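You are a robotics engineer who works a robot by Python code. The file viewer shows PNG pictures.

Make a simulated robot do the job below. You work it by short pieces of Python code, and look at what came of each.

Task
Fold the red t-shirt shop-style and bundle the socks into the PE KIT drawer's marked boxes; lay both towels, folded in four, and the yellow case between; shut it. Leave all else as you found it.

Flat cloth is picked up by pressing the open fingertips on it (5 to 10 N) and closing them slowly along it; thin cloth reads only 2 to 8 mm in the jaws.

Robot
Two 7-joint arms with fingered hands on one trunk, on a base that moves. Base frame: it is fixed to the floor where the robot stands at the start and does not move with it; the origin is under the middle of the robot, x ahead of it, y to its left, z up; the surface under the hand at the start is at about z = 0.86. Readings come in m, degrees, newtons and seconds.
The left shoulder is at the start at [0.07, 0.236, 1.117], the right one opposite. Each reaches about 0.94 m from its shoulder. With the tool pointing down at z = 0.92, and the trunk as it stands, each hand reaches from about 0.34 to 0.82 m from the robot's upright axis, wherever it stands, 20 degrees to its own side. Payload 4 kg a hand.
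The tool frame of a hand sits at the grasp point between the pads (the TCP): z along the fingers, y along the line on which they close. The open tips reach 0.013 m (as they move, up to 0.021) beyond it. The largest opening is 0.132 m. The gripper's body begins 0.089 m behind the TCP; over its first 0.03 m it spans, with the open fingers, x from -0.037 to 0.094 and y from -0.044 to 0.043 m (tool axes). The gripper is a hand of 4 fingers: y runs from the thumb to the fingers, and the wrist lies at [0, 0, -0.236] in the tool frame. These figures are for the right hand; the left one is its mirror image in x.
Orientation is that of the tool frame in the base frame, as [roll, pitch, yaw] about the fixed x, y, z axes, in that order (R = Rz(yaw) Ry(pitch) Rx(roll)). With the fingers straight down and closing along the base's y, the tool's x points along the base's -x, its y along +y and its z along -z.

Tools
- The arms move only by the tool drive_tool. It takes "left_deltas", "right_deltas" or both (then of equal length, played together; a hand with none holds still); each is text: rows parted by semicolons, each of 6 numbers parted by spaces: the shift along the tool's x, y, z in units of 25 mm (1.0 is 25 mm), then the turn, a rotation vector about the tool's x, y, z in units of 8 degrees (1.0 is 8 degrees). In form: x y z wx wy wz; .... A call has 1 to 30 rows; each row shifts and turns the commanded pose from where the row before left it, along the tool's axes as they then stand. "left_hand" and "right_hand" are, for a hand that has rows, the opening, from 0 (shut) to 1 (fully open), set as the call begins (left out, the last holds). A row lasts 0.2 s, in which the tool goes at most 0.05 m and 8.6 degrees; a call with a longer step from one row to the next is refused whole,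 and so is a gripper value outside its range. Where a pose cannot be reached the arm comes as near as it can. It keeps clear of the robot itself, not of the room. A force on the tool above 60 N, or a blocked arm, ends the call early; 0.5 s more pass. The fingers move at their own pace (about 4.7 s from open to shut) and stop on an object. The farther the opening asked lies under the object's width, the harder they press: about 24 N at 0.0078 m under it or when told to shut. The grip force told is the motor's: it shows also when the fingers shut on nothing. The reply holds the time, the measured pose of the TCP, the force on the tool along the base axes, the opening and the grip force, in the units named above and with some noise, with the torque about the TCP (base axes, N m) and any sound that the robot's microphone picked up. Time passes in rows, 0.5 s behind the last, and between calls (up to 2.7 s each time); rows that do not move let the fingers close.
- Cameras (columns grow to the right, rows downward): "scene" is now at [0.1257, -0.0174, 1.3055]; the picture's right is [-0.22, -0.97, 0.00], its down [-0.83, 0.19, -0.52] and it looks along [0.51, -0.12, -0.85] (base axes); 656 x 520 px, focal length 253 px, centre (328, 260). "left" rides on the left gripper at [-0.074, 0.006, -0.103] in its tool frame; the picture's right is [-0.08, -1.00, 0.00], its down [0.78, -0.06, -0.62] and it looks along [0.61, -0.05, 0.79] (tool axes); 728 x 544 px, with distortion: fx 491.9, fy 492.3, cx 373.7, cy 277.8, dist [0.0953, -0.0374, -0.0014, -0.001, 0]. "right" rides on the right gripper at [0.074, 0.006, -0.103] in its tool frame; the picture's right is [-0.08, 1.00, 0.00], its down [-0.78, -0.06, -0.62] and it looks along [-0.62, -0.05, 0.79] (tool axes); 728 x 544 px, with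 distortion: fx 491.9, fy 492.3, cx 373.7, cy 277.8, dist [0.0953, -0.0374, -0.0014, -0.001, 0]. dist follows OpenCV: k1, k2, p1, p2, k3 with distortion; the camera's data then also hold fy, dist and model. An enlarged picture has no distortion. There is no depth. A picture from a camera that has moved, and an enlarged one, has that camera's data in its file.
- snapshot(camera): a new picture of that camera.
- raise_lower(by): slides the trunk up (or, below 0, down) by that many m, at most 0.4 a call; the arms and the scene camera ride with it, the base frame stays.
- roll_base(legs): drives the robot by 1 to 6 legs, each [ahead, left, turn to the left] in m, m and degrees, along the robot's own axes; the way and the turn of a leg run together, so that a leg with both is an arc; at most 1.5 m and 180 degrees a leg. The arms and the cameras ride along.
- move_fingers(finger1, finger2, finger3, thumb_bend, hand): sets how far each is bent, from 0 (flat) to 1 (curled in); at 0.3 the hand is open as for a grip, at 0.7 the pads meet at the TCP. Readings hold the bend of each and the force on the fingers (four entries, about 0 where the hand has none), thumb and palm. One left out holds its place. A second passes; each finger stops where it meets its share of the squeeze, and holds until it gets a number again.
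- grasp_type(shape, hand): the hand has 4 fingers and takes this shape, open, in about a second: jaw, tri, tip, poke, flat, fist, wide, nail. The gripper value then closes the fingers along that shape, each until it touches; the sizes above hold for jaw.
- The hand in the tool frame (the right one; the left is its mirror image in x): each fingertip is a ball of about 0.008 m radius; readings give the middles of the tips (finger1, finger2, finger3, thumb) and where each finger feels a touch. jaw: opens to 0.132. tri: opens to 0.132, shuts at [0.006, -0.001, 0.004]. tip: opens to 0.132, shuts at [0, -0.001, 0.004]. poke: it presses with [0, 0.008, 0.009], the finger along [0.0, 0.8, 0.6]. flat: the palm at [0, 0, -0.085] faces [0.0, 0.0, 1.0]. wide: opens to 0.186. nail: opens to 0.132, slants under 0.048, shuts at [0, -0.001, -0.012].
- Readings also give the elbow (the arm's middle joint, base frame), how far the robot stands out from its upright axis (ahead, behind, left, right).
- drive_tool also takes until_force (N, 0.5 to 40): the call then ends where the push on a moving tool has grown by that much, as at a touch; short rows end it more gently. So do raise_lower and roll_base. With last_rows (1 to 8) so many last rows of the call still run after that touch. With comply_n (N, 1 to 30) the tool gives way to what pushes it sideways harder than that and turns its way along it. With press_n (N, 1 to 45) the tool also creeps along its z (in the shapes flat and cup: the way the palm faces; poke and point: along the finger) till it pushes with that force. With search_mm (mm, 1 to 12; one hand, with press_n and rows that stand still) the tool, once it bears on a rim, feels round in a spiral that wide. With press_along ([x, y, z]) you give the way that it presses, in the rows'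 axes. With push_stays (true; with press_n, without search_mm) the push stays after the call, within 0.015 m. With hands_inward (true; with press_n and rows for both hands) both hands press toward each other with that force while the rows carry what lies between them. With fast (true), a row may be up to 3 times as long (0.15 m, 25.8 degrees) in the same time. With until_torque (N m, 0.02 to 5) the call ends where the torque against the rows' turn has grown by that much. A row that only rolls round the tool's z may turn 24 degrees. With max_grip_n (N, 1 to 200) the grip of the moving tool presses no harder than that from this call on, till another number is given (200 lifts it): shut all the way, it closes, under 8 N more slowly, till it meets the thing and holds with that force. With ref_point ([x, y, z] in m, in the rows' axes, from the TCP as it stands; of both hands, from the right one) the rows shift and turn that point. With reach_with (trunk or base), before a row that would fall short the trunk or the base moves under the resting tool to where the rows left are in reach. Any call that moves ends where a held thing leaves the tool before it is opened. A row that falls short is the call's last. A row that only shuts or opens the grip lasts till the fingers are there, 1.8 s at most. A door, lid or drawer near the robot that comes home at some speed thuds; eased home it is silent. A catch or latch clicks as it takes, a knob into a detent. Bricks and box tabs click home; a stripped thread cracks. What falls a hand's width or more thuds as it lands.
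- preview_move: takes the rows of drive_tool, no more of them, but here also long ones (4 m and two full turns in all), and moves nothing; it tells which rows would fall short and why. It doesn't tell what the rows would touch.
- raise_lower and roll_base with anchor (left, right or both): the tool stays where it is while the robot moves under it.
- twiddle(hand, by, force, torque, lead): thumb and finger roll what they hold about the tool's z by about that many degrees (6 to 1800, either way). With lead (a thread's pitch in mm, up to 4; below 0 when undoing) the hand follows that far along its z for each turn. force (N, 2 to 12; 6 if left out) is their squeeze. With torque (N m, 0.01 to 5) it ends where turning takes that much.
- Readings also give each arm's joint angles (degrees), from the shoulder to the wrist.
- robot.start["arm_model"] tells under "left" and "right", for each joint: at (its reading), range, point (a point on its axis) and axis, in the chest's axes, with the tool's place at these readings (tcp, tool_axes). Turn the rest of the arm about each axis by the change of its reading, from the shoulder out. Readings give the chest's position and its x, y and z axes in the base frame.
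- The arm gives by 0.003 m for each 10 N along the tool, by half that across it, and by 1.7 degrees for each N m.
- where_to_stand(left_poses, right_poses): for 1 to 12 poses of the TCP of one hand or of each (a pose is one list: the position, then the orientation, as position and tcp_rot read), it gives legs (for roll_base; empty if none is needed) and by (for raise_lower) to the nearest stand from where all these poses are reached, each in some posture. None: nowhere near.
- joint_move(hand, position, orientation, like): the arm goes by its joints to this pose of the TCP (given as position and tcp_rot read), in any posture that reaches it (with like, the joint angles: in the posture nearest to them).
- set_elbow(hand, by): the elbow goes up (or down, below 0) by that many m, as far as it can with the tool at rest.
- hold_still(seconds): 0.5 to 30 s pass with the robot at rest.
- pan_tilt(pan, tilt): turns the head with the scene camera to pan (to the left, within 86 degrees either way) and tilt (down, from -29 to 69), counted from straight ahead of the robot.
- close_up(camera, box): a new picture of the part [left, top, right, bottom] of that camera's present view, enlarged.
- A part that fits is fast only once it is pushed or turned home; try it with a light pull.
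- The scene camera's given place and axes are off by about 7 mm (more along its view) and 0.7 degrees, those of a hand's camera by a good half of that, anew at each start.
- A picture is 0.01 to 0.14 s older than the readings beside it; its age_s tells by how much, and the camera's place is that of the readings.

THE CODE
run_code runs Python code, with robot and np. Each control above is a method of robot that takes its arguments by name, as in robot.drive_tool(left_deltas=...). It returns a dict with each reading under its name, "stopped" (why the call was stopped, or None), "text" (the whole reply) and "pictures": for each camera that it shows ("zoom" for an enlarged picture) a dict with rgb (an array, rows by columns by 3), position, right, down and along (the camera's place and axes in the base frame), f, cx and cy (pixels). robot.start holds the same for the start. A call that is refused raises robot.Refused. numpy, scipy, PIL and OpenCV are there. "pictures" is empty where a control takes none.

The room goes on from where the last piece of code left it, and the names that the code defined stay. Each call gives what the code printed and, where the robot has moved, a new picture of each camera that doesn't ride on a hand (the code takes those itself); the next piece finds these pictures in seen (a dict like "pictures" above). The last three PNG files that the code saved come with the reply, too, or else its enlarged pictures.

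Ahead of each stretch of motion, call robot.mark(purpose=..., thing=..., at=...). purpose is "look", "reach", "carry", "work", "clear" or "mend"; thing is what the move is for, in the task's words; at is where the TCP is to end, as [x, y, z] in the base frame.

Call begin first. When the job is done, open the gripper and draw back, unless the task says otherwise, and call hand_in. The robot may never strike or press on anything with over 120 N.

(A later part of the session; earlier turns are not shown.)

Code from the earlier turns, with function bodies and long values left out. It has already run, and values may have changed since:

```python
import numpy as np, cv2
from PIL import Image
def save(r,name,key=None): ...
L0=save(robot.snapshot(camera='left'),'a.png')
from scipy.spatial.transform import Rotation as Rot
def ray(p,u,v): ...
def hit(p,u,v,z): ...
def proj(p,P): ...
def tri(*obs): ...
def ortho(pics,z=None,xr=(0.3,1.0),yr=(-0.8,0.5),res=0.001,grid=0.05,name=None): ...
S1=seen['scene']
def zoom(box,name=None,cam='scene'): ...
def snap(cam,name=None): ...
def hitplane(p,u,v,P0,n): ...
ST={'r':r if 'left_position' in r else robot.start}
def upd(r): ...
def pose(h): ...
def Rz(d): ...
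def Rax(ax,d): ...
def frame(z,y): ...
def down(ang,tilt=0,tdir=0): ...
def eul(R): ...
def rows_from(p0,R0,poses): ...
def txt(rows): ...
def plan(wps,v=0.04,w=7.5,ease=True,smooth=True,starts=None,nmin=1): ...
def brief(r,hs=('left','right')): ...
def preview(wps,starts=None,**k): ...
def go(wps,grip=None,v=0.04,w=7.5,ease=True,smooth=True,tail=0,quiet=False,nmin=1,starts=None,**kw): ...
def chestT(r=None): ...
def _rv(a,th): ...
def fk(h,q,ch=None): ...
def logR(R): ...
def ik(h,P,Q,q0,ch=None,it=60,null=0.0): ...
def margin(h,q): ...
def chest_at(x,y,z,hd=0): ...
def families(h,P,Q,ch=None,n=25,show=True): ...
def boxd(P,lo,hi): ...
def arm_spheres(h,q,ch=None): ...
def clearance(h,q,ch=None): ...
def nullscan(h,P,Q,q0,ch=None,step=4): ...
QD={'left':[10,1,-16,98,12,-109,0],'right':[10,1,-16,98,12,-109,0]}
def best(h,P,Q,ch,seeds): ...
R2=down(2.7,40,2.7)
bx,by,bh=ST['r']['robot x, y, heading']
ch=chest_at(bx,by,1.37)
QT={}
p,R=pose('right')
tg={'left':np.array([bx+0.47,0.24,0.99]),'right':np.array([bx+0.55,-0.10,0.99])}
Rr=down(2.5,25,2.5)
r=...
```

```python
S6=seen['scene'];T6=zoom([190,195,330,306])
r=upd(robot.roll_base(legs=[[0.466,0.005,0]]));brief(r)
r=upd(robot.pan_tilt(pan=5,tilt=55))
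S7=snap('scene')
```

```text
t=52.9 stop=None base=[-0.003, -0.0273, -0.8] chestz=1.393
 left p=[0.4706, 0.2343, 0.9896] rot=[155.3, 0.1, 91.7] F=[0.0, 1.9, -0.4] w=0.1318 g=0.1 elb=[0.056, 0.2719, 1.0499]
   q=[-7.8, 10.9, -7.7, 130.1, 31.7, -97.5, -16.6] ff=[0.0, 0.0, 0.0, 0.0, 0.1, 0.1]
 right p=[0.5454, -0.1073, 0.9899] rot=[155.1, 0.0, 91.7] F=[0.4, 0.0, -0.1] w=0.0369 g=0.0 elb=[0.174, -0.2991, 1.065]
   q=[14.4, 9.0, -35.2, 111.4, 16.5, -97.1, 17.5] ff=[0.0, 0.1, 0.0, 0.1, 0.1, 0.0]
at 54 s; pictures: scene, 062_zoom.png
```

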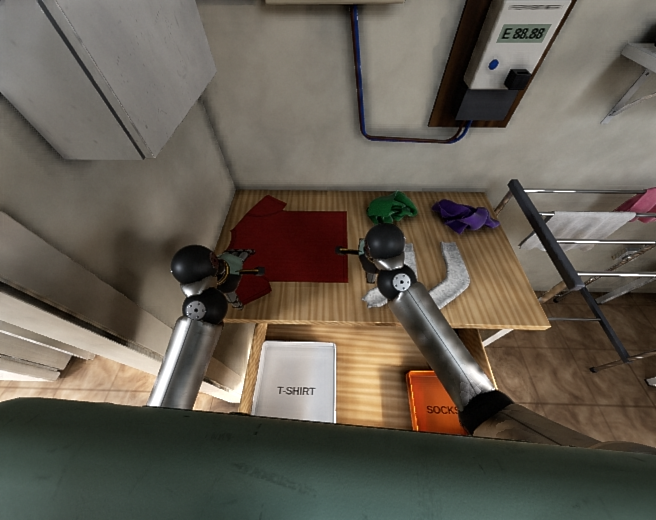

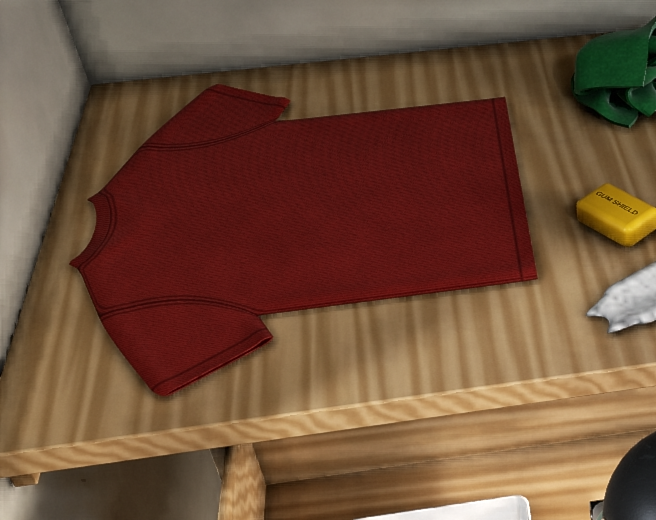

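```python
A0=2.5;U=np.array([np.cos(np.radians(A0)),np.sin(np.radians(A0)),0]);V=np.array([-U[1],U[0],0]);Z=np.array([0,0,1.])
B=np.array([0.443,0.280,0.855]);C=np.array([0.554,-0.053,0.855])
gl=B+0.024*U;gr=C+0.02*U+0.026*V
RV=down(A0)
W={'left':[([gl[0],gl[1],0.905],RV)],'right':[([gr[0],gr[1],0.905],RV)]}
preview(W)
robot.mark(purpose='reach',thing='red t-shirt',at=gl.tolist())
r=go(W,grip={'left':0.28,'right':0.28},v=0.012,w=2.5)
L1=snap('left','a.png');R1=snap('right','b.png')
print(r['left_fingertips'],r['right_fingertips'])
```

```text
5 rows: every row is in reach
left fingertips at the last pose, as now bent (base frame): [[0.542, 0.261, 0.9], [0.541, 0.284, 0.9], [0.54, 0.307, 0.9], [0.391, 0.278, 0.901]]
right fingertips at the last pose, as now bent (base frame): [[0.598, -0.002, 0.9], [0.599, -0.025, 0.9], [0.6, -0.048, 0.9], [0.545, -0.027, 0.902]]
t=57.6 stop=None base=[-0.003, -0.0273, -0.8] chestz=1.393
 left p=[0.4676, 0.2811, 0.9049] rot=[179.9, 0.1, 92.5] F=[0.3, 0.4, 0.1] w=0.0377 g=0.1 elb=[0.1229, 0.267, 1.054]
   q=[3.3, 9.8, -1.2, 106.0, 28.4, -111.2, -22.6] ff=[0.0, 0.0, 0.1, 0.0, 0.0, 0.0]
 right p=[0.572, -0.0254, 0.9058] rot=[-180.0, 0.0, 92.4] F=[-0.1, -0.1, 0.4] w=0.0382 g=0.1 elb=[0.254, -0.1769, 1.114]
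   q=[29.5, -11.9, -31.5, 68.4, 33.1, -101.0, -3.0] ff=[0.0, 0.0, 0.0, 0.1, 0.1, 0.0]
  left joints allow a turn about the tool's z of: [180.0, -210.0] | right joints allow a turn about the tool's z of: [30.0, -10.0]
[[-0.0224, 0.0262, 0.0047], [0.0001, 0.0263, 0.0041], [0.0238, 0.0258, 0.0049], [0.0004, -0.0282, 0.0028]] [[0.0232, 0.0263, 0.0044], [-0.0003, 0.0268, 0.0047], [-0.0231, 0.0266, 0.005], [-0.0003, -0.0275, 0.0033]]
at 58 s; pictures: scene, a.png, b.png
```

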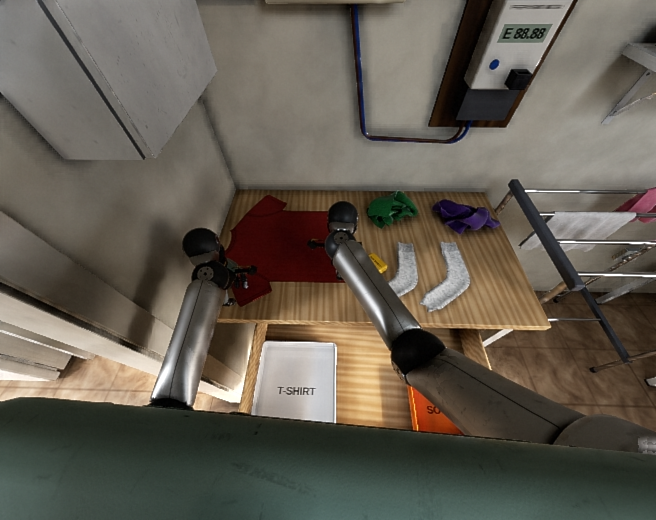

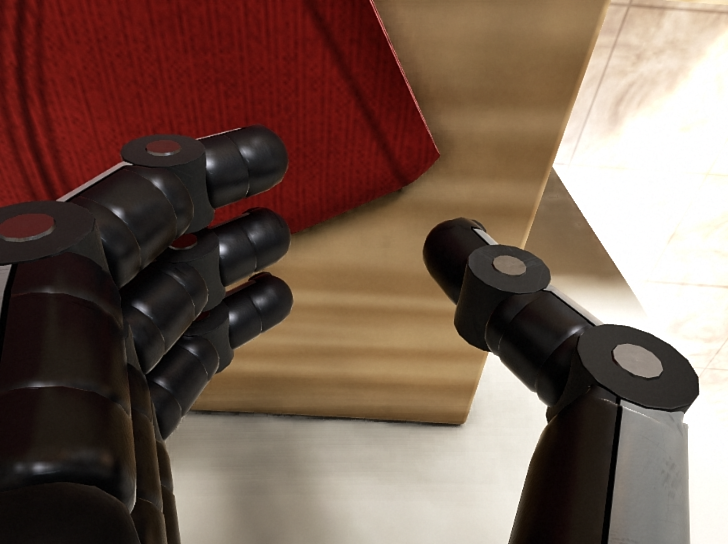

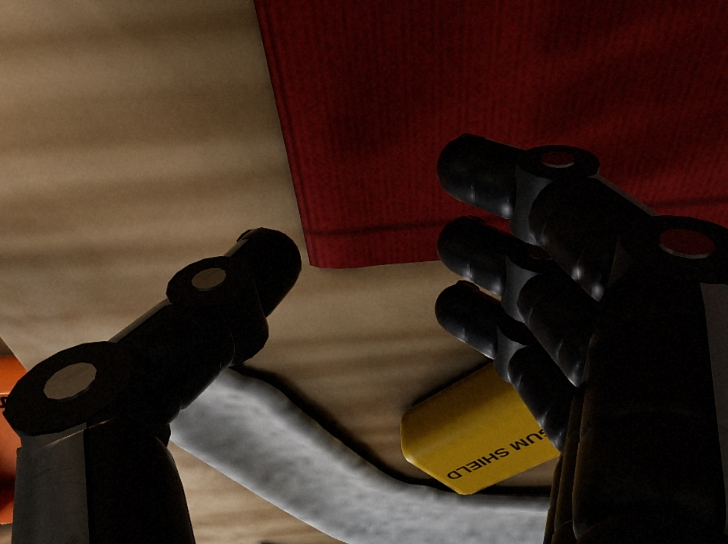

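```python
print('B',tri((L1,439,155),(L0,122,417)),hit(L1,439,155,0.855),hit(L1,439,155,0.858))
print('C',tri((R1,309,265),(T6,536,278)),hit(R1,309,265,0.855),hit(R1,309,265,0.858))
print('table corner',hit(L1,466,422,0.853),tri((L1,466,422),(S1,41,470)))
O=np.array([0.7185,-0.0455,0.855])
def uv_(P):P=np.array(P)-O;return np.array([P@U,P@V])
def foldpath(g,uf,end_z=0.874,k=0.85,n=6,sgn=1,extra=0.0):
    "g: TCP at grasp; uf: distance from TCP to the turning centre along sgn*U"
    out=[]
    for th in np.linspace(0,np.pi,n+1)[1:]:
        out.append(g+sgn*U*uf*(1-np.cos(th))+Z*(k*uf*np.sin(th)+(end_z-g[2])*th/np.pi))
    return out
DR=0.15
for h,g in (('left',gl),('right',gr)):print(h,uv_(g))
def near_fold(gl,gr):
    W={}
    for h,g in (('left',gl),('right',gr)):
        g=np.array([g[0],g[1],0.872]);uT=uv_(g)[0];ue=2*(-0.09)-(uT+0.013)-0.011
        # the pinch has already drawn the cloth; centre of the turn
        g1=g-DR*U+[0,0,0.004];pts=foldpath(g1,(ue-uT)/2)
        tl=[12,22,25,18,8,0] if h=='left' else [3,5,5,5,3,0]
        W[h]=[(g+[0,0,0.004]-0.02*U,RV),(g1,down(A0,0,A0))]+[(p,down(A0,t,A0)) for p,t in zip(pts,tl)]
    return W
W=near_fold(gl,gr)
for h in W:print(h,np.array([p for p,_ in W[h]]))
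preview(W,v=0.025)
```

```text
B (array([0.4488, 0.2743, 0.8589]), [0.0029, 0.0029]) [0.4477 0.2729 0.855 ] [0.4483 0.2716 0.858 ]
C (array([ 0.5466, -0.0566,  0.8619]), [0.0026, 0.0026]) [ 0.5462 -0.0646  0.855 ] [ 0.5467 -0.0624  0.858 ]
table corner [0.4046 0.4141 0.853 ] (array([0.4006, 0.4244, 0.8444]), [0.0008, 0.0008])
left [-0.237   0.3372]
right [-0.1447  0.0257]
left [[0.447  0.2802 0.876 ]
 [0.3171 0.2745 0.876 ]
 [0.3352 0.2753 0.9331]
 [0.3846 0.2774 0.9747]
 [0.452  0.2804 0.9898]
 [0.5195 0.2833 0.9741]
 [0.5689 0.2855 0.9317]
 [0.5869 0.2863 0.874 ]]
right [[ 0.5529 -0.027   0.876 ]
 [ 0.423  -0.0327  0.876 ]
 [ 0.4287 -0.0324  0.8938]
 [ 0.4443 -0.0318  0.9067]
 [ 0.4656 -0.0308  0.9113]
 [ 0.4869 -0.0299  0.9061]
 [ 0.5025 -0.0292  0.8925]
 [ 0.5082 -0.029   0.874 ]]
24 rows: right hand would fall short: row 1, 2 (row 1: the arm would meet the robot's body; short by 0.011 m and 0.0 degrees; another posture of the arm reaches the last pose; with reach_with the robot looks for a place from which the rows are in reach)
left fingertips at the last pose, as now bent (base frame): [[0.614, 0.264, 0.869], [0.613, 0.287, 0.869], [0.612, 0.31, 0.869], [0.559, 0.285, 0.871]]
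right fingertips at the last pose, as now bent (base frame): [[0.534, -0.005, 0.869], [0.536, -0.028, 0.868], [0.536, -0.051, 0.868], [0.481, -0.031, 0.87]]
at 58 s; pictures: scene
```

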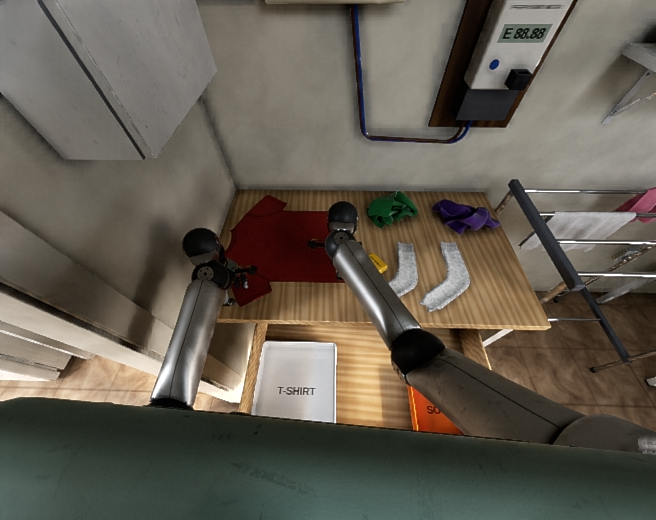

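```python
def tips_world(h,r=None):
    r=r or ST['r'];p=np.array(r[h+'_position']);R=Rot.from_euler('xyz',r[h+'_tcp_rot'],degrees=True).as_matrix()
    return np.array(r[h+'_fingertips'])@R.T+p
def overlay_tips(h,pic,name,gain=2.0):
    im=np.clip(pic['rgb'].astype(float)*gain,0,255).astype(np.uint8).copy()
    im=cv2.resize(im[100:360,190:530],None,fx=3,fy=3,interpolation=cv2.INTER_CUBIC)
    for T in tips_world(h):
        d=T-pic['position'];d/=np.linalg.norm(d);a=np.cross(d,[0,0,1.]);a/=np.linalg.norm(a);b=np.cross(d,a)
        P=np.array([T+0.008*(np.cos(t)*a+np.sin(t)*b) for t in np.linspace(0,2*np.pi,40)])
        uv=(proj(pic,P)-[190,100])*3
        cv2.polylines(im,[uv.astype(np.int32)],True,(0,255,0),1)
    Image.fromarray(im).save(name)
overlay_tips('left',L1,'a.png',1.5);overlay_tips('right',R1,'b.png',3)
```

```text
at 58 s; pictures: a.png, b.png
```

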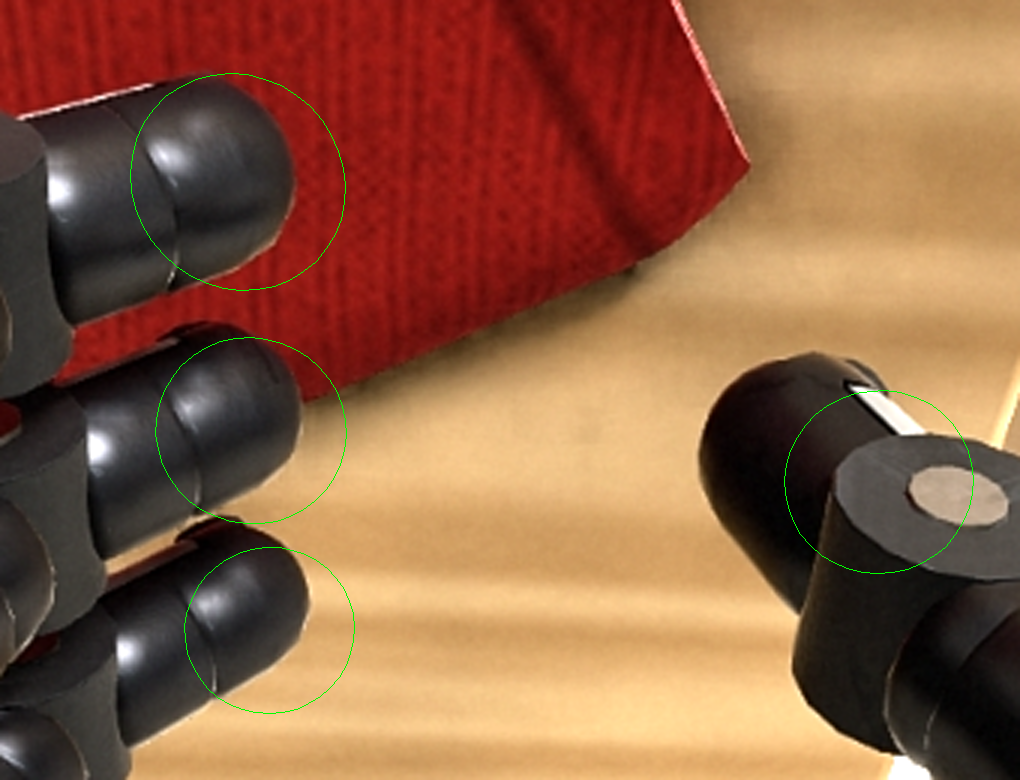

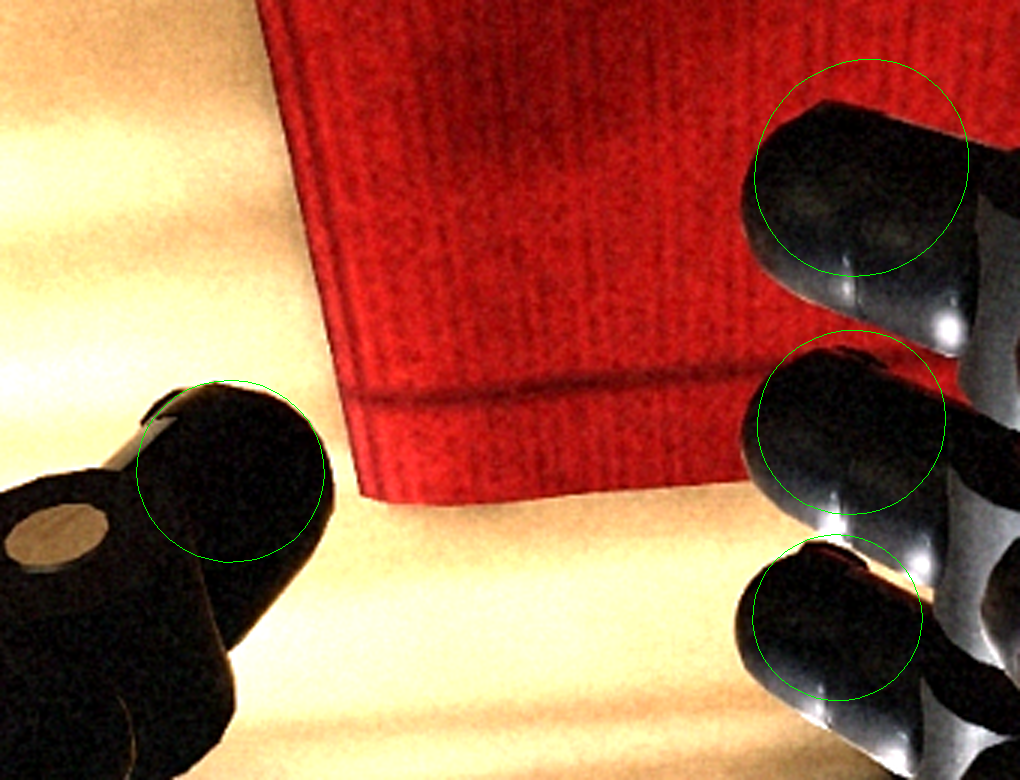

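```python
CAL={'left':(0.0052,0.0018),'right':(0.0005,-0.0016)}
def fixcam(p,cam):
    if cam in CAL:
        p=dict(p);p['position']=np.array(p['position'])+CAL[cam][0]*np.array(p['right'])+CAL[cam][1]*np.array(p['down'])
    return p
def zoom(box,name=None,cam='scene'):
    p=fixcam(robot.close_up(camera=cam,box=[int(b) for b in box])['pictures']['zoom'],cam)
    if name:Image.fromarray(p['rgb']).save(name)
    return p
def snap(cam,name=None,gain=1.0):
    p=fixcam(robot.snapshot(camera=cam)['pictures'][cam],cam)
    if name:Image.fromarray((255*np.clip(p['rgb']/255.,0,1)**(1/gain)).astype(np.uint8)).save(name)
    return p
L1=fixcam(L1,'left');R1=fixcam(R1,'right')
B=hit(L1,439,155,0.857);C=hit(R1,309,265,0.857);print(B,C)
r=upd(robot.roll_base(legs=[[0.0,0.06,3]],anchor='both'));brief(r)
gl=B+0.024*U-0.003*V;gr=C+0.021*U+0.026*V
W=near_fold(gl,gr)
W={h:[([g[0],g[1],0.868],RV)]+W[h] for h,g in (('left',gl),('right',gr))}
preview(W,v=0.025)
```

```text
[0.4425 0.2733 0.857 ] [ 0.5473 -0.0612  0.857 ]
t=59.6 stop=None base=[-0.0062, 0.0352, 2.3] chestz=1.393
 left p=[0.4678, 0.28, 0.9047] rot=[-180.0, 0.0, 92.4] F=[0.4, 0.1, -0.3] w=0.0374 g=0.0 elb=[0.1251, 0.3181, 1.0541]
   q=[6.3, 8.2, -12.9, 104.6, 27.1, -110.9, -13.2] ff=[0.1, 0.0, 0.0, 0.0, 0.1, 0.1]
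 right p=[0.5737, -0.0271, 0.905] rot=[180.0, -0.3, 92.6] F=[-0.1, -0.1, 0.2] w=0.0382 g=0.0 elb=[0.247, -0.1551, 1.0931]
   q=[25.2, -3.9, -25.9, 78.2, 32.3, -104.5, -6.8] ff=[0.0, 0.0, 0.0, 0.0, 0.1, 0.0]
25 rows: every row is in reach
left fingertips at the last pose, as now bent (base frame): [[0.615, 0.255, 0.869], [0.614, 0.278, 0.869], [0.613, 0.301, 0.869], [0.56, 0.276, 0.871]]
right fingertips at the last pose, as now bent (base frame): [[0.539, -0.012, 0.869], [0.542, -0.035, 0.869], [0.542, -0.058, 0.869], [0.487, -0.037, 0.871]]
at 60 s; pictures: scene
```

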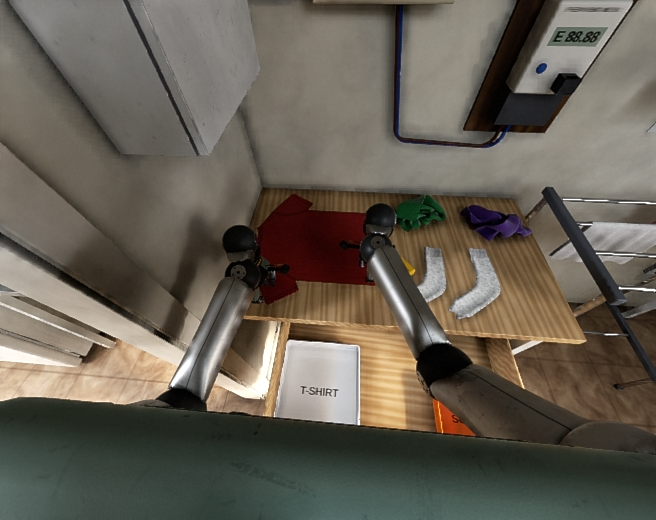

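```python
def zeros(n):return '; '.join(['0 0 0 0 0 0']*n)
def still(hs,n,grip=None,quiet=False,**kw):
    a={h+'_deltas':zeros(n) for h in hs}
    if grip is not None:
        for h in hs:a[h+'_hand']=float(grip[h] if isinstance(grip,dict) else grip)
    r=upd(robot.drive_tool(**a,**kw))
    if not quiet or r['stopped']:brief(r,hs)
    return r
r=go({'left':[([gl[0],gl[1],0.879],RV)],'right':[([gr[0],gr[1],0.879],RV)]},v=0.012)
r=still(['left','right'],7,press_n=7)
L2=snap('left','a.png');R2_=snap('right','b.png',1.6)
```

```text
t=60.8 stop=None base=[-0.0062, 0.0353, 2.3] chestz=1.393
 left p=[0.4668, 0.2719, 0.8791] rot=[-179.9, 0.1, 92.4] F=[0.2, 0.3, -0.2] w=0.0374 g=0.1 elb=[0.119, 0.3079, 1.0521]
   q=[5.2, 6.6, -13.2, 101.5, 27.3, -106.8, -13.4] ff=[0.1, 0.1, 0.0, 0.0, 0.0, 0.0]
 right p=[0.5665, -0.0335, 0.8789] rot=[180.0, -0.3, 92.6] F=[0.0, 0.1, 0.4] w=0.0382 g=0.1 elb=[0.2353, -0.153, 1.0862]
   q=[22.9, -4.3, -24.2, 77.0, 31.9, -101.0, -7.9] ff=[0.0, 0.0, 0.1, 0.1, 0.1, 0.1]
  left joints allow a turn about the tool's z of: [180.0, -210.0] | right joints allow a turn about the tool's z of: [220.0, -250.0]
t=62.4 stop=None base=[-0.0062, 0.0353, 2.3] chestz=1.393
 left p=[0.4674, 0.2719, 0.8729] rot=[179.5, 0.1, 92.4] F=[-0.2, 0.7, 8.2] w=0.0369 g=0.0 elb=[0.1169, 0.3041, 1.051]
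   q=[4.8, 6.0, -12.7, 100.7, 27.3, -105.1, -13.9] ff=[0.0, 0.0, 0.0, 0.0, 0.1, 0.0]
 right p=[0.5675, -0.0334, 0.8761] rot=[179.5, -0.2, 92.5] F=[-0.5, -1.0, 6.4] w=0.0382 g=0.0 elb=[0.234, -0.1522, 1.0859]
   q=[22.8, -4.6, -24.0, 76.4, 31.8, -99.8, -7.9] ff=[0.1, 0.0, 0.0, 0.0, 0.0, 0.1]
  left_mean force: [0.3, 0.42, 4.52] | right_mean force: [0.2, -0.93, 5.44] | left joints allow a turn about the tool's z of: [180.0, -210.0] | right joints allow a turn about the tool's z of: [220.0, -250.0]
at 62 s; pictures: scene, a.png, b.png
```

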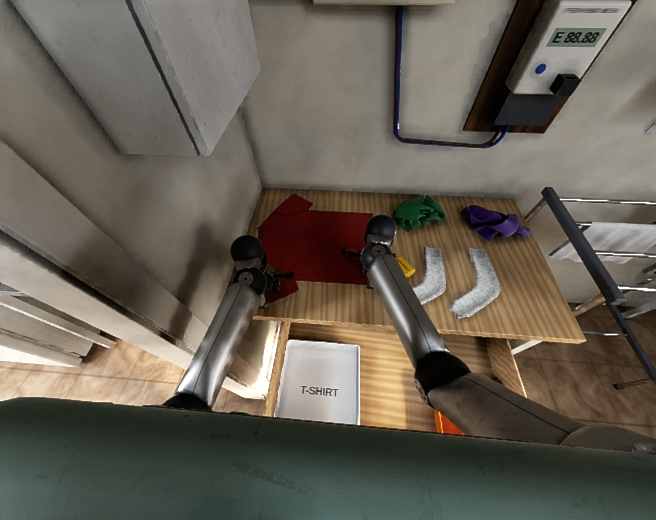

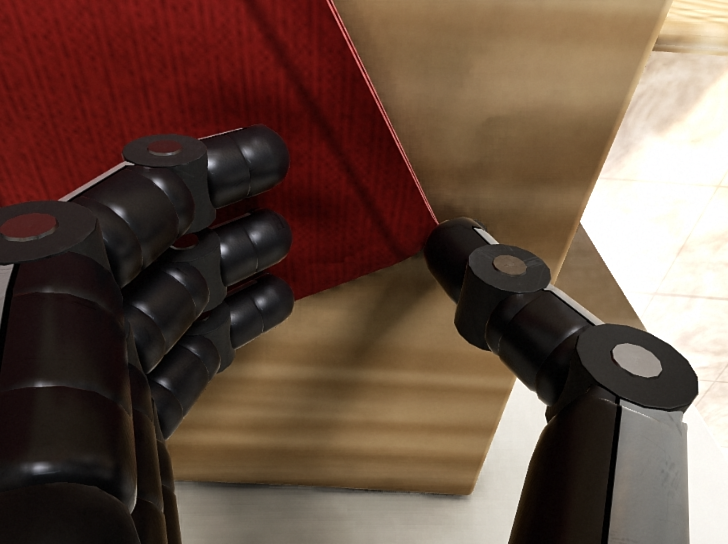

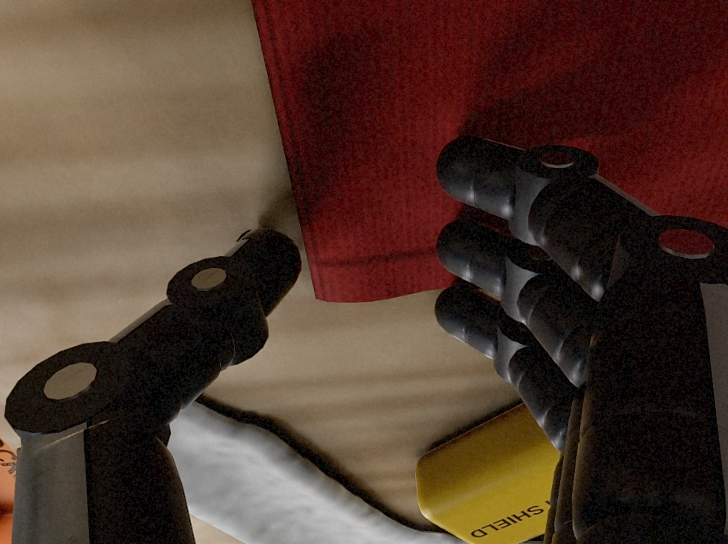

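```python
r=still(['left','right'],9,grip=0,press_n=7)
L3=snap('left','a.png');R3=snap('right','b.png',1.6)
```

```text
t=66.8 stop=None base=[-0.0061, 0.0353, 2.3] chestz=1.393
 left p=[0.4661, 0.2718, 0.8737] rot=[179.7, 0.1, 92.4] F=[-1.7, 0.1, 7.6] w=0.0000 g=24.0 elb=[0.1169, 0.305, 1.0509]
   q=[4.9, 6.1, -12.8, 100.8, 27.2, -105.5, -13.7] ff=[0.0, 0.0, 0.1, 0.0, 0.0, 0.0]
 right p=[0.5673, -0.0333, 0.8764] rot=[179.8, 0.2, 92.6] F=[-1.5, 0.7, 7.0] w=0.0000 g=23.5 elb=[0.2361, -0.152, 1.0869]
   q=[23.1, -4.5, -24.4, 75.9, 31.8, -100.2, -7.7] ff=[0.0, 0.0, 0.0, 0.0, 0.0, 0.0]
  left_mean force: [-1.37, 0.04, 7.18] | right_mean force: [-1.3, 0.62, 6.97] | left joints allow a turn about the tool's z of: [180.0, -210.0] | right joints allow a turn about the tool's z of: [220.0, -250.0]
at 67 s; pictures: scene, a.png, b.png
```

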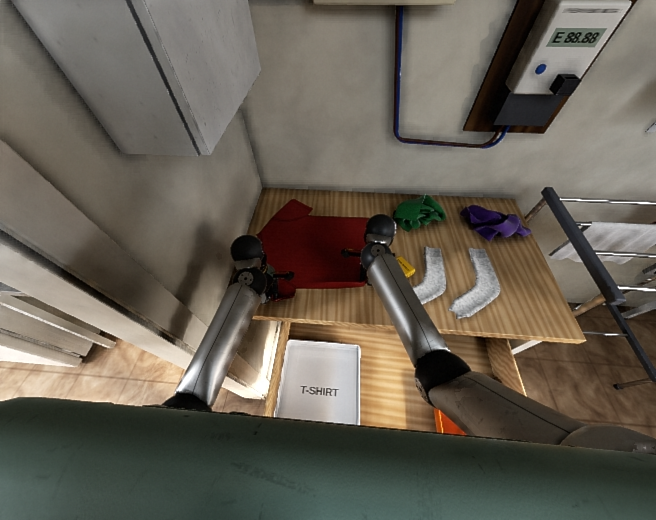

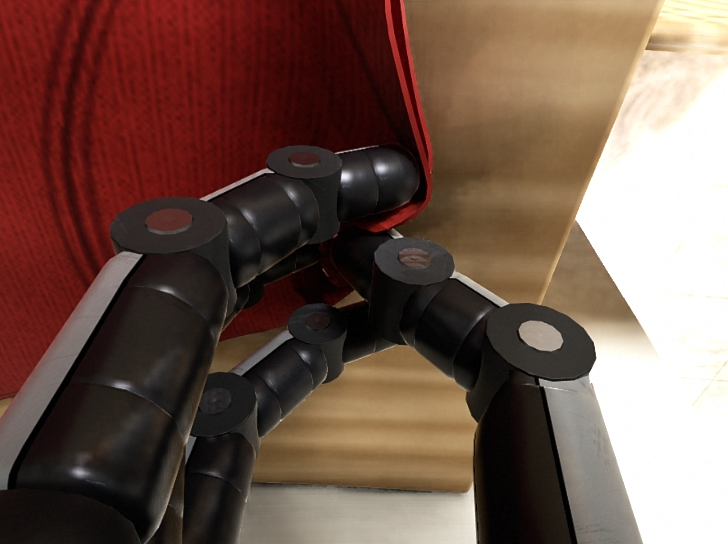

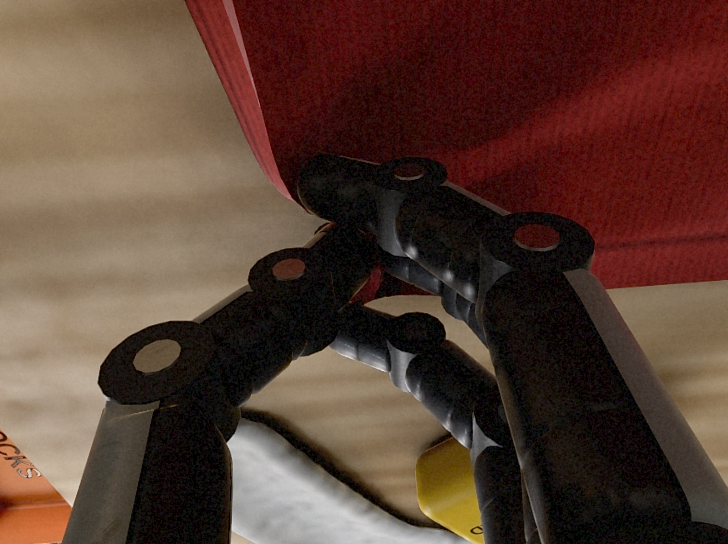

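```python
r=ST['r'];print(r['left_fingertips'],r['left_bend']);print(r['right_fingertips'],r['right_bend'])
def gam(p,name,g=1.6):Image.fromarray((255*np.clip(p['rgb']/255.,0,1)**(1/g)).astype(np.uint8)).save(name)
gam(zoom([250,130,490,360],cam='left'),'a.png',1.6)
gam(zoom([240,130,480,360],cam='right'),'b.png',2.2)
def tableview(xr=(0.3,1.05),yr=(-0.3,0.48),z=0.858,name='c.png',res=0.001,g=1.3,n=2,grid=0.05):
    S=snap('scene');pics=[S]
    xs=np.linspace(xr[0],xr[1],n+1);ys=np.linspace(yr[0],yr[1],n+1)
    import os,glob
    for i in range(n):
        for j in range(n):
            uv=proj(S,[[xs[i+a],ys[j+b],z] for a in(0,1) for b in (0,1)])
            lo=np.maximum(uv.min(0)-3,0);hi=np.minimum(uv.max(0)+3,[656,520])
            if (hi-lo).min()>8:pics.append(zoom([lo[0],lo[1],hi[0],hi[1]]))
    pics=[dict(p,rgb=(255*(p['rgb']/255.)**(1/g)).astype(np.uint8)) for p in pics]
    ortho(pics,z=z,xr=xr,yr=yr,res=res,name=name,grid=grid);return pics
_=tableview()
```

```text
[[-0.0234, -0.0071, 0.0007], [-0.0005, 0.0151, 0.0061], [0.0231, -0.0096, 0.0], [-0.0003, -0.002, 0.0023]] [0.76, 0.65, 0.78, 0.7]
[[0.0223, -0.0074, 0.0006], [-0.0002, 0.0098, 0.0062], [-0.0232, -0.0083, -0.0002], [0.0003, -0.0077, 0.0037]] [0.77, 0.69, 0.77, 0.7]
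at 67 s; pictures: a.png, b.png, c.png
```

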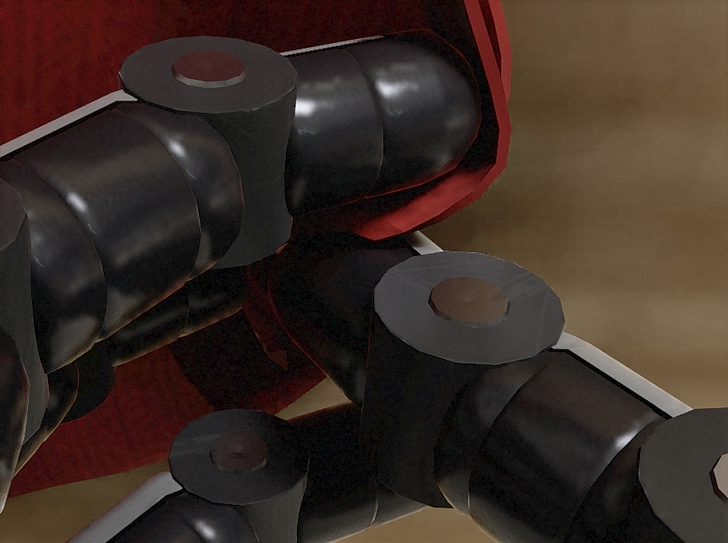

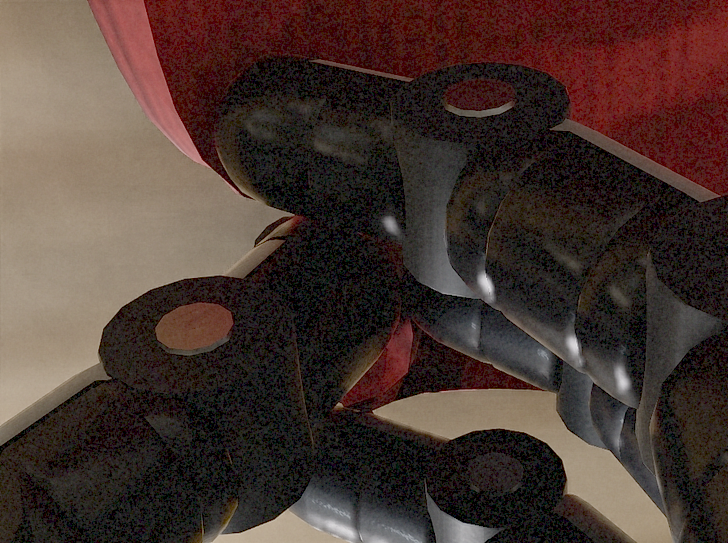

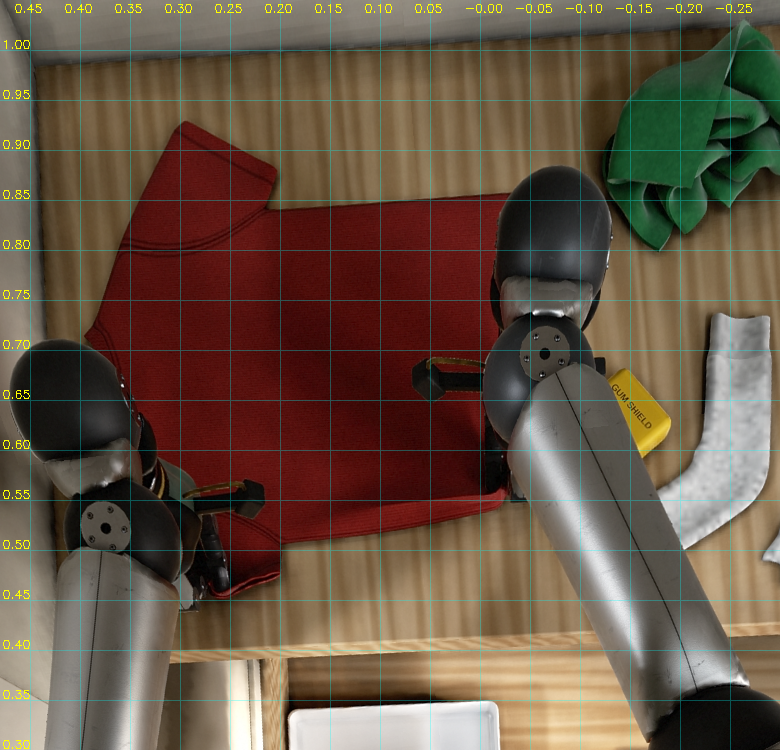

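```python
pl,_=pose('left');pr,_=pose('right')
W={'left':[(pl+[0,0,0.008],RV),(pl+[0,0,0.010]-0.135*U,RV)],'right':[(pr+[0,0,0.008],RV),(pr+[0,0,0.010]-0.135*U,RV)]}
robot.mark(purpose='work',thing='red t-shirt',at=W['left'][-1][0].tolist())
r=go(W,v=0.015)
snap('left','a.png');snap('right','b.png',1.6);_=tableview(xr=(0.25,0.95))
```

```text
t=69.5 stop=None base=[-0.0062, 0.0353, 2.3] chestz=1.393
 left p=[0.3319, 0.2657, 0.8819] rot=[-179.5, 0.2, 92.4] F=[0.8, 0.1, -0.5] w=0.0000 g=24.3 elb=[-0.0069, 0.3399, 1.0579]
   q=[-15.7, 13.1, -16.3, 123.4, 28.7, -106.7, -8.0] ff=[0.0, 0.0, 0.0, 0.0, 0.0, 0.0]
 right p=[0.4324, -0.039, 0.8838] rot=[-179.9, -0.3, 92.5] F=[0.4, 0.4, -0.2] w=0.0000 g=23.7 elb=[0.1429, -0.2239, 1.0521]
   q=[6.8, 7.8, -36.5, 104.7, 35.3, -108.5, 1.9] ff=[0.0, 0.0, 0.0, 0.0, 0.1, 0.0]
  left joints allow a turn about the tool's z of: [180.0, -190.0] | right joints allow a turn about the tool's z of: [180.0, -190.0]
at 70 s; pictures: scene, a.png, b.png, c.png
```

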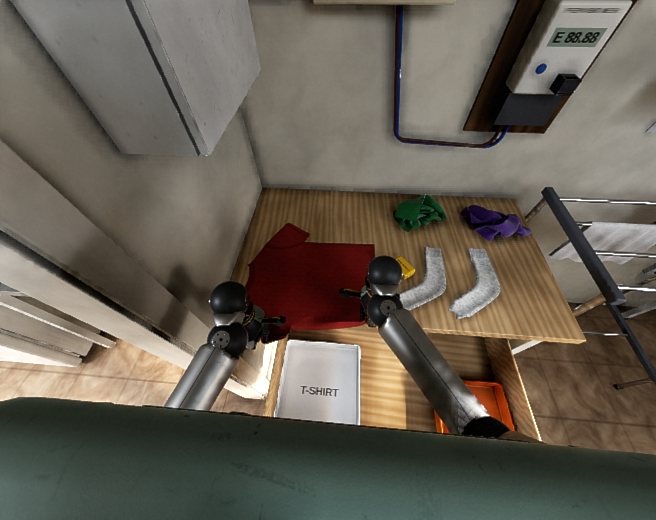

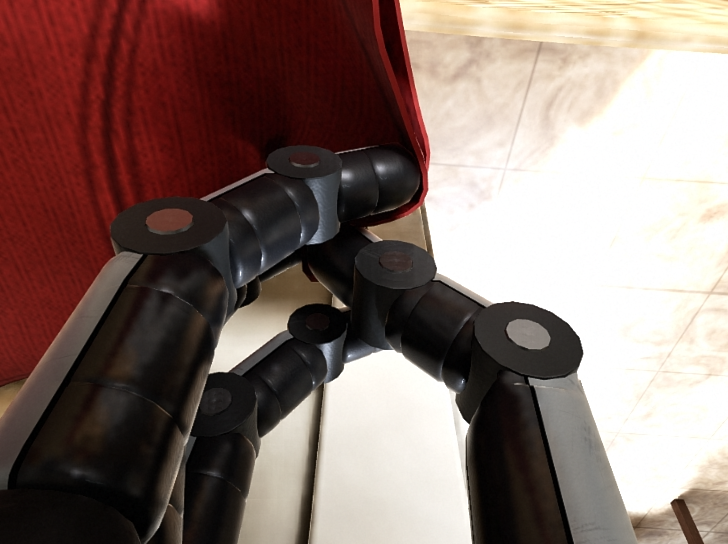

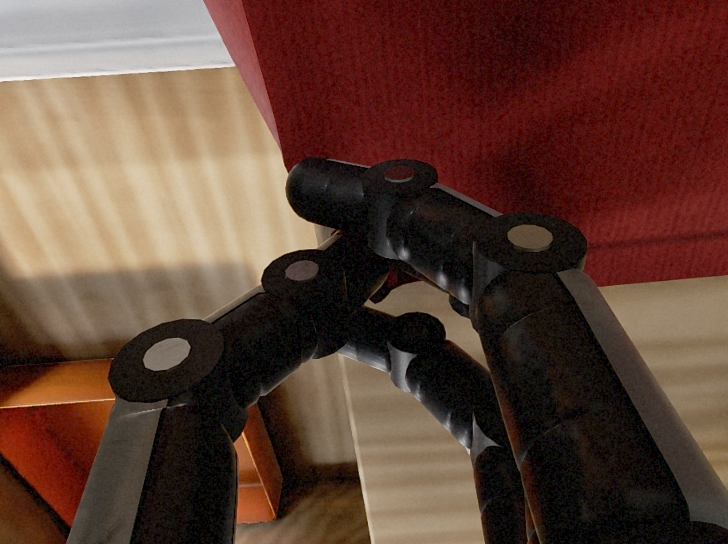

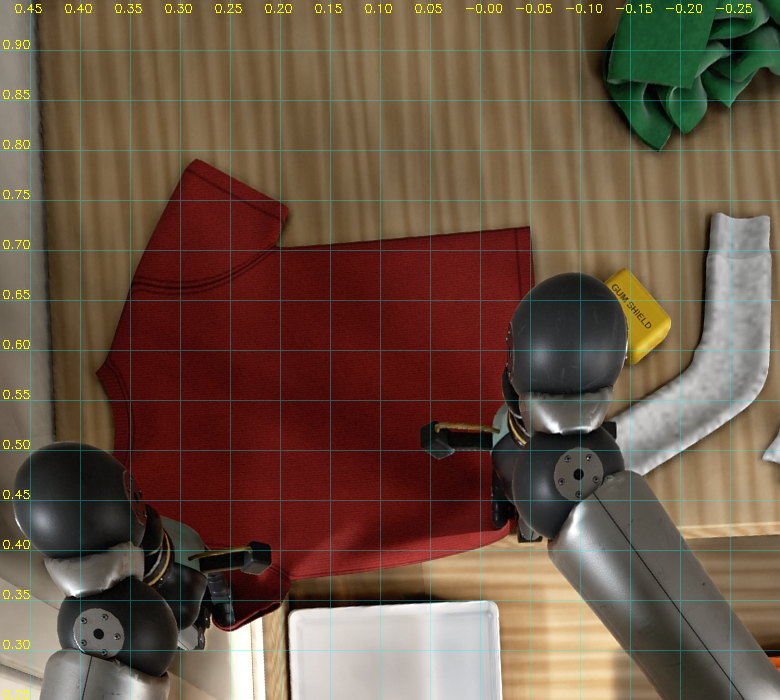

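```python
def setframe(o,a):
    global O,A0,U,V,RV
    O=np.array([o[0],o[1],0.0]);A0=a;U=np.array([np.cos(np.radians(a)),np.sin(np.radians(a)),0]);V=np.array([-U[1],U[0],0]);RV=down(a)
def P_(u,v,z):return O+u*U+v*V+Z*z
setframe((0.558,-0.063),4.7)
pl,_=pose('left');pr,_=pose('right');(ul,vl),(ur,vr)=uv_(pl),uv_(pr);print(ul,vl,ur,vr)
WL=[(-0.205,0.93,8),(-0.165,0.985,17),(-0.09,1.01,20),(-0.02,0.985,14),(0.032,0.93,5),(0.051,0.885,0)]
WR=[(-0.125,0.900,0),(-0.112,0.918,3),(-0.088,0.927,4),(-0.064,0.919,3),(-0.047,0.902,1),(-0.040,0.885,0)]
W={'left':[(P_(u,vl,z),down(A0,t,A0)) for u,z,t in WL],'right':[(P_(u,vr,z),down(A0,t,A0)) for u,z,t in WR]}
pv=preview(W,v=0.02)
if 'every row' in pv['text']:
    robot.mark(purpose='work',thing='red t-shirt',at=W['left'][-1][0].tolist())
    r=go(W,v=0.02)
    snap('left','a.png');snap('right','b.png',1.6);_=tableview(xr=(0.25,0.95))
```

```text
-0.19840652537286368 0.3461210058483409 -0.12321113157722446 0.03421077396756602
21 rows: every row is in reach
left fingertips at the last pose, as now bent (base frame): [[0.576, 0.263, 0.885], [0.598, 0.288, 0.878], [0.568, 0.309, 0.887], [0.584, 0.287, 0.887]]
right fingertips at the last pose, as now bent (base frame): [[0.504, -0.011, 0.885], [0.528, -0.032, 0.877], [0.509, -0.056, 0.884], [0.512, -0.033, 0.882]]
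t=74.2 stop=None base=[-0.0062, 0.0353, 2.3] chestz=1.393
 left p=[0.5804, 0.2865, 0.8856] rot=[179.8, -0.2, 94.7] F=[0.0, -0.3, -0.5] w=0.0000 g=24.2 elb=[0.223, 0.2852, 1.086]
   q=[23.1, 1.7, -7.8, 78.1, 22.7, -101.4, -13.2] ff=[0.0, 0.1, 0.0, 0.1, 0.0, 0.0]
 right p=[0.5155, -0.0328, 0.8856] rot=[179.9, 0.2, 94.7] F=[0.4, 0.4, 1.5] w=0.0000 g=23.8 elb=[0.198, -0.181, 1.067]
   q=[16.2, 0.4, -29.7, 89.6, 31.2, -105.5, -4.1] ff=[0.0, 0.1, 0.1, 0.2, 0.0, 0.0]
  left joints allow a turn about the tool's z of: [240.0, -230.0] | right joints allow a turn about the tool's z of: [210.0, -150.0]
at 74 s; pictures: scene, a.png, b.png, c.png
```

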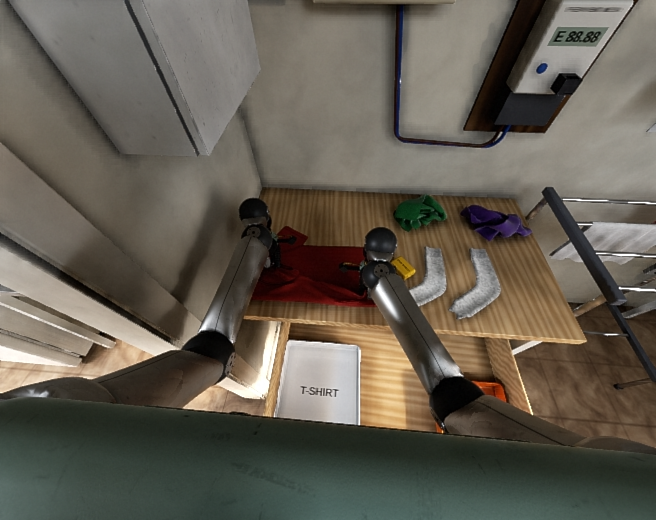

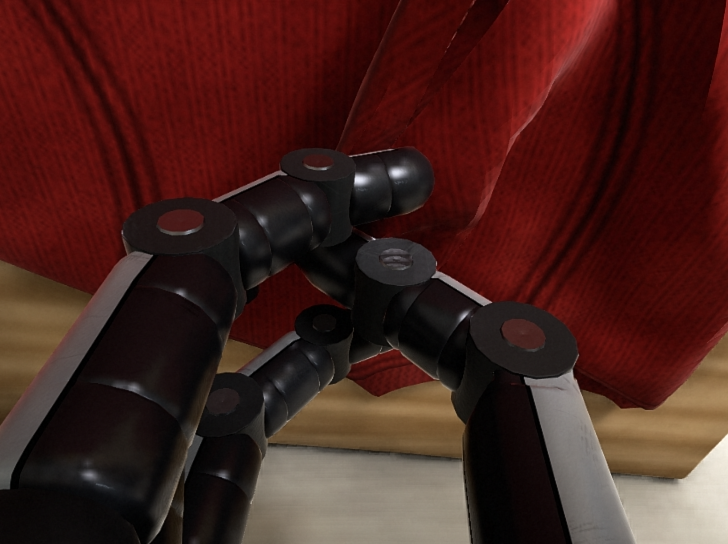

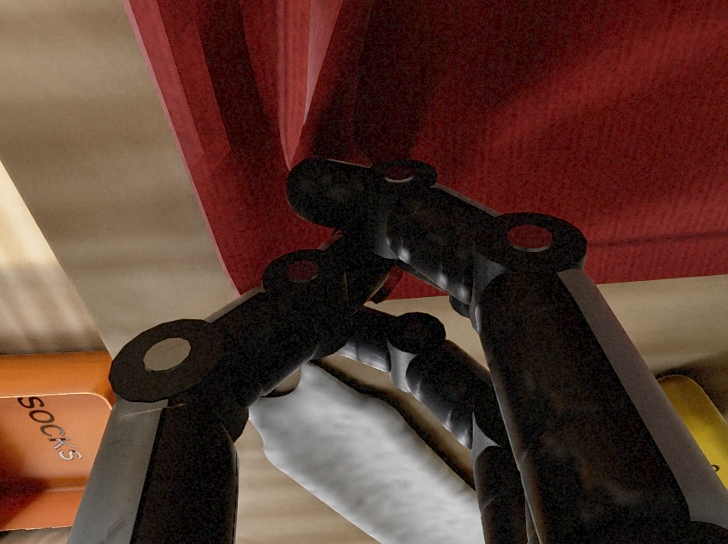

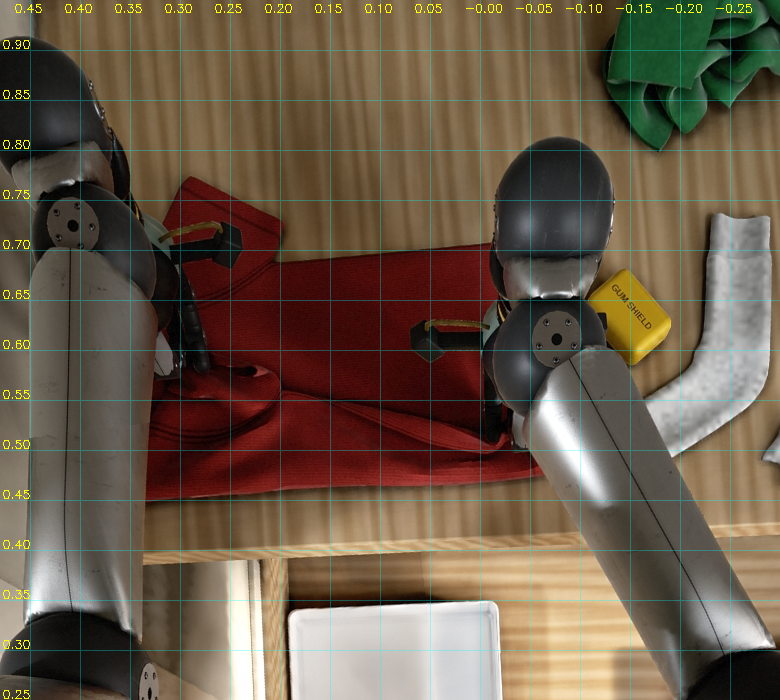

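```python
pl,_=pose('left');pr,_=pose('right')
r=go({'left':[(pl-0.014*U+0.003*Z,RV)],'right':[(pr-0.008*U+0.003*Z,RV)]},v=0.007,quiet=True)
robot.mark(purpose='clear',thing='red t-shirt',at=(pl+0.03*Z).tolist())
r=still(['left','right'],1,grip=0.28)
snap('left','a.png');snap('right','b.png',1.6)
print(r['left_fingertips'],r['right_fingertips'])
```

```text
t=76.8 stop=None base=[-0.0062, 0.0353, 2.3] chestz=1.393
 left p=[0.5669, 0.2858, 0.8886] rot=[179.7, -0.2, 94.7] F=[0.1, 0.4, -0.4] w=0.0385 g=0.2 elb=[0.21, 0.2879, 1.0799]
   q=[20.9, 2.5, -8.5, 82.0, 23.0, -102.9, -12.8] ff=[0.0, 0.0, 0.0, 0.1, 0.0, 0.1]
 right p=[0.5072, -0.0335, 0.8879] rot=[-179.7, 0.0, 94.6] F=[0.4, -0.2, -0.1] w=0.0372 g=0.1 elb=[0.1939, -0.1842, 1.065]
   q=[15.4, 1.0, -30.1, 91.4, 31.3, -106.7, -3.7] ff=[0.1, 0.0, 0.0, 0.1, 0.0, 0.0]
  left_mean force: [0.16, 0.24, -0.33] | right_mean force: [0.45, 0.02, 0.04] | left joints allow a turn about the tool's z of: [230.0, -230.0] | right joints allow a turn about the tool's z of: [200.0, -150.0]
[[-0.023, 0.0279, 0.0057], [-0.0007, 0.0267, 0.0055], [0.0226, 0.0264, 0.0057], [0.0, -0.028, 0.0035]] [[0.0238, 0.0262, 0.0052], [0.001, 0.027, 0.0044], [-0.0224, 0.0255, 0.0053], [0.0003, -0.0275, 0.0033]]
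at 77 s; pictures: scene, a.png, b.png
```

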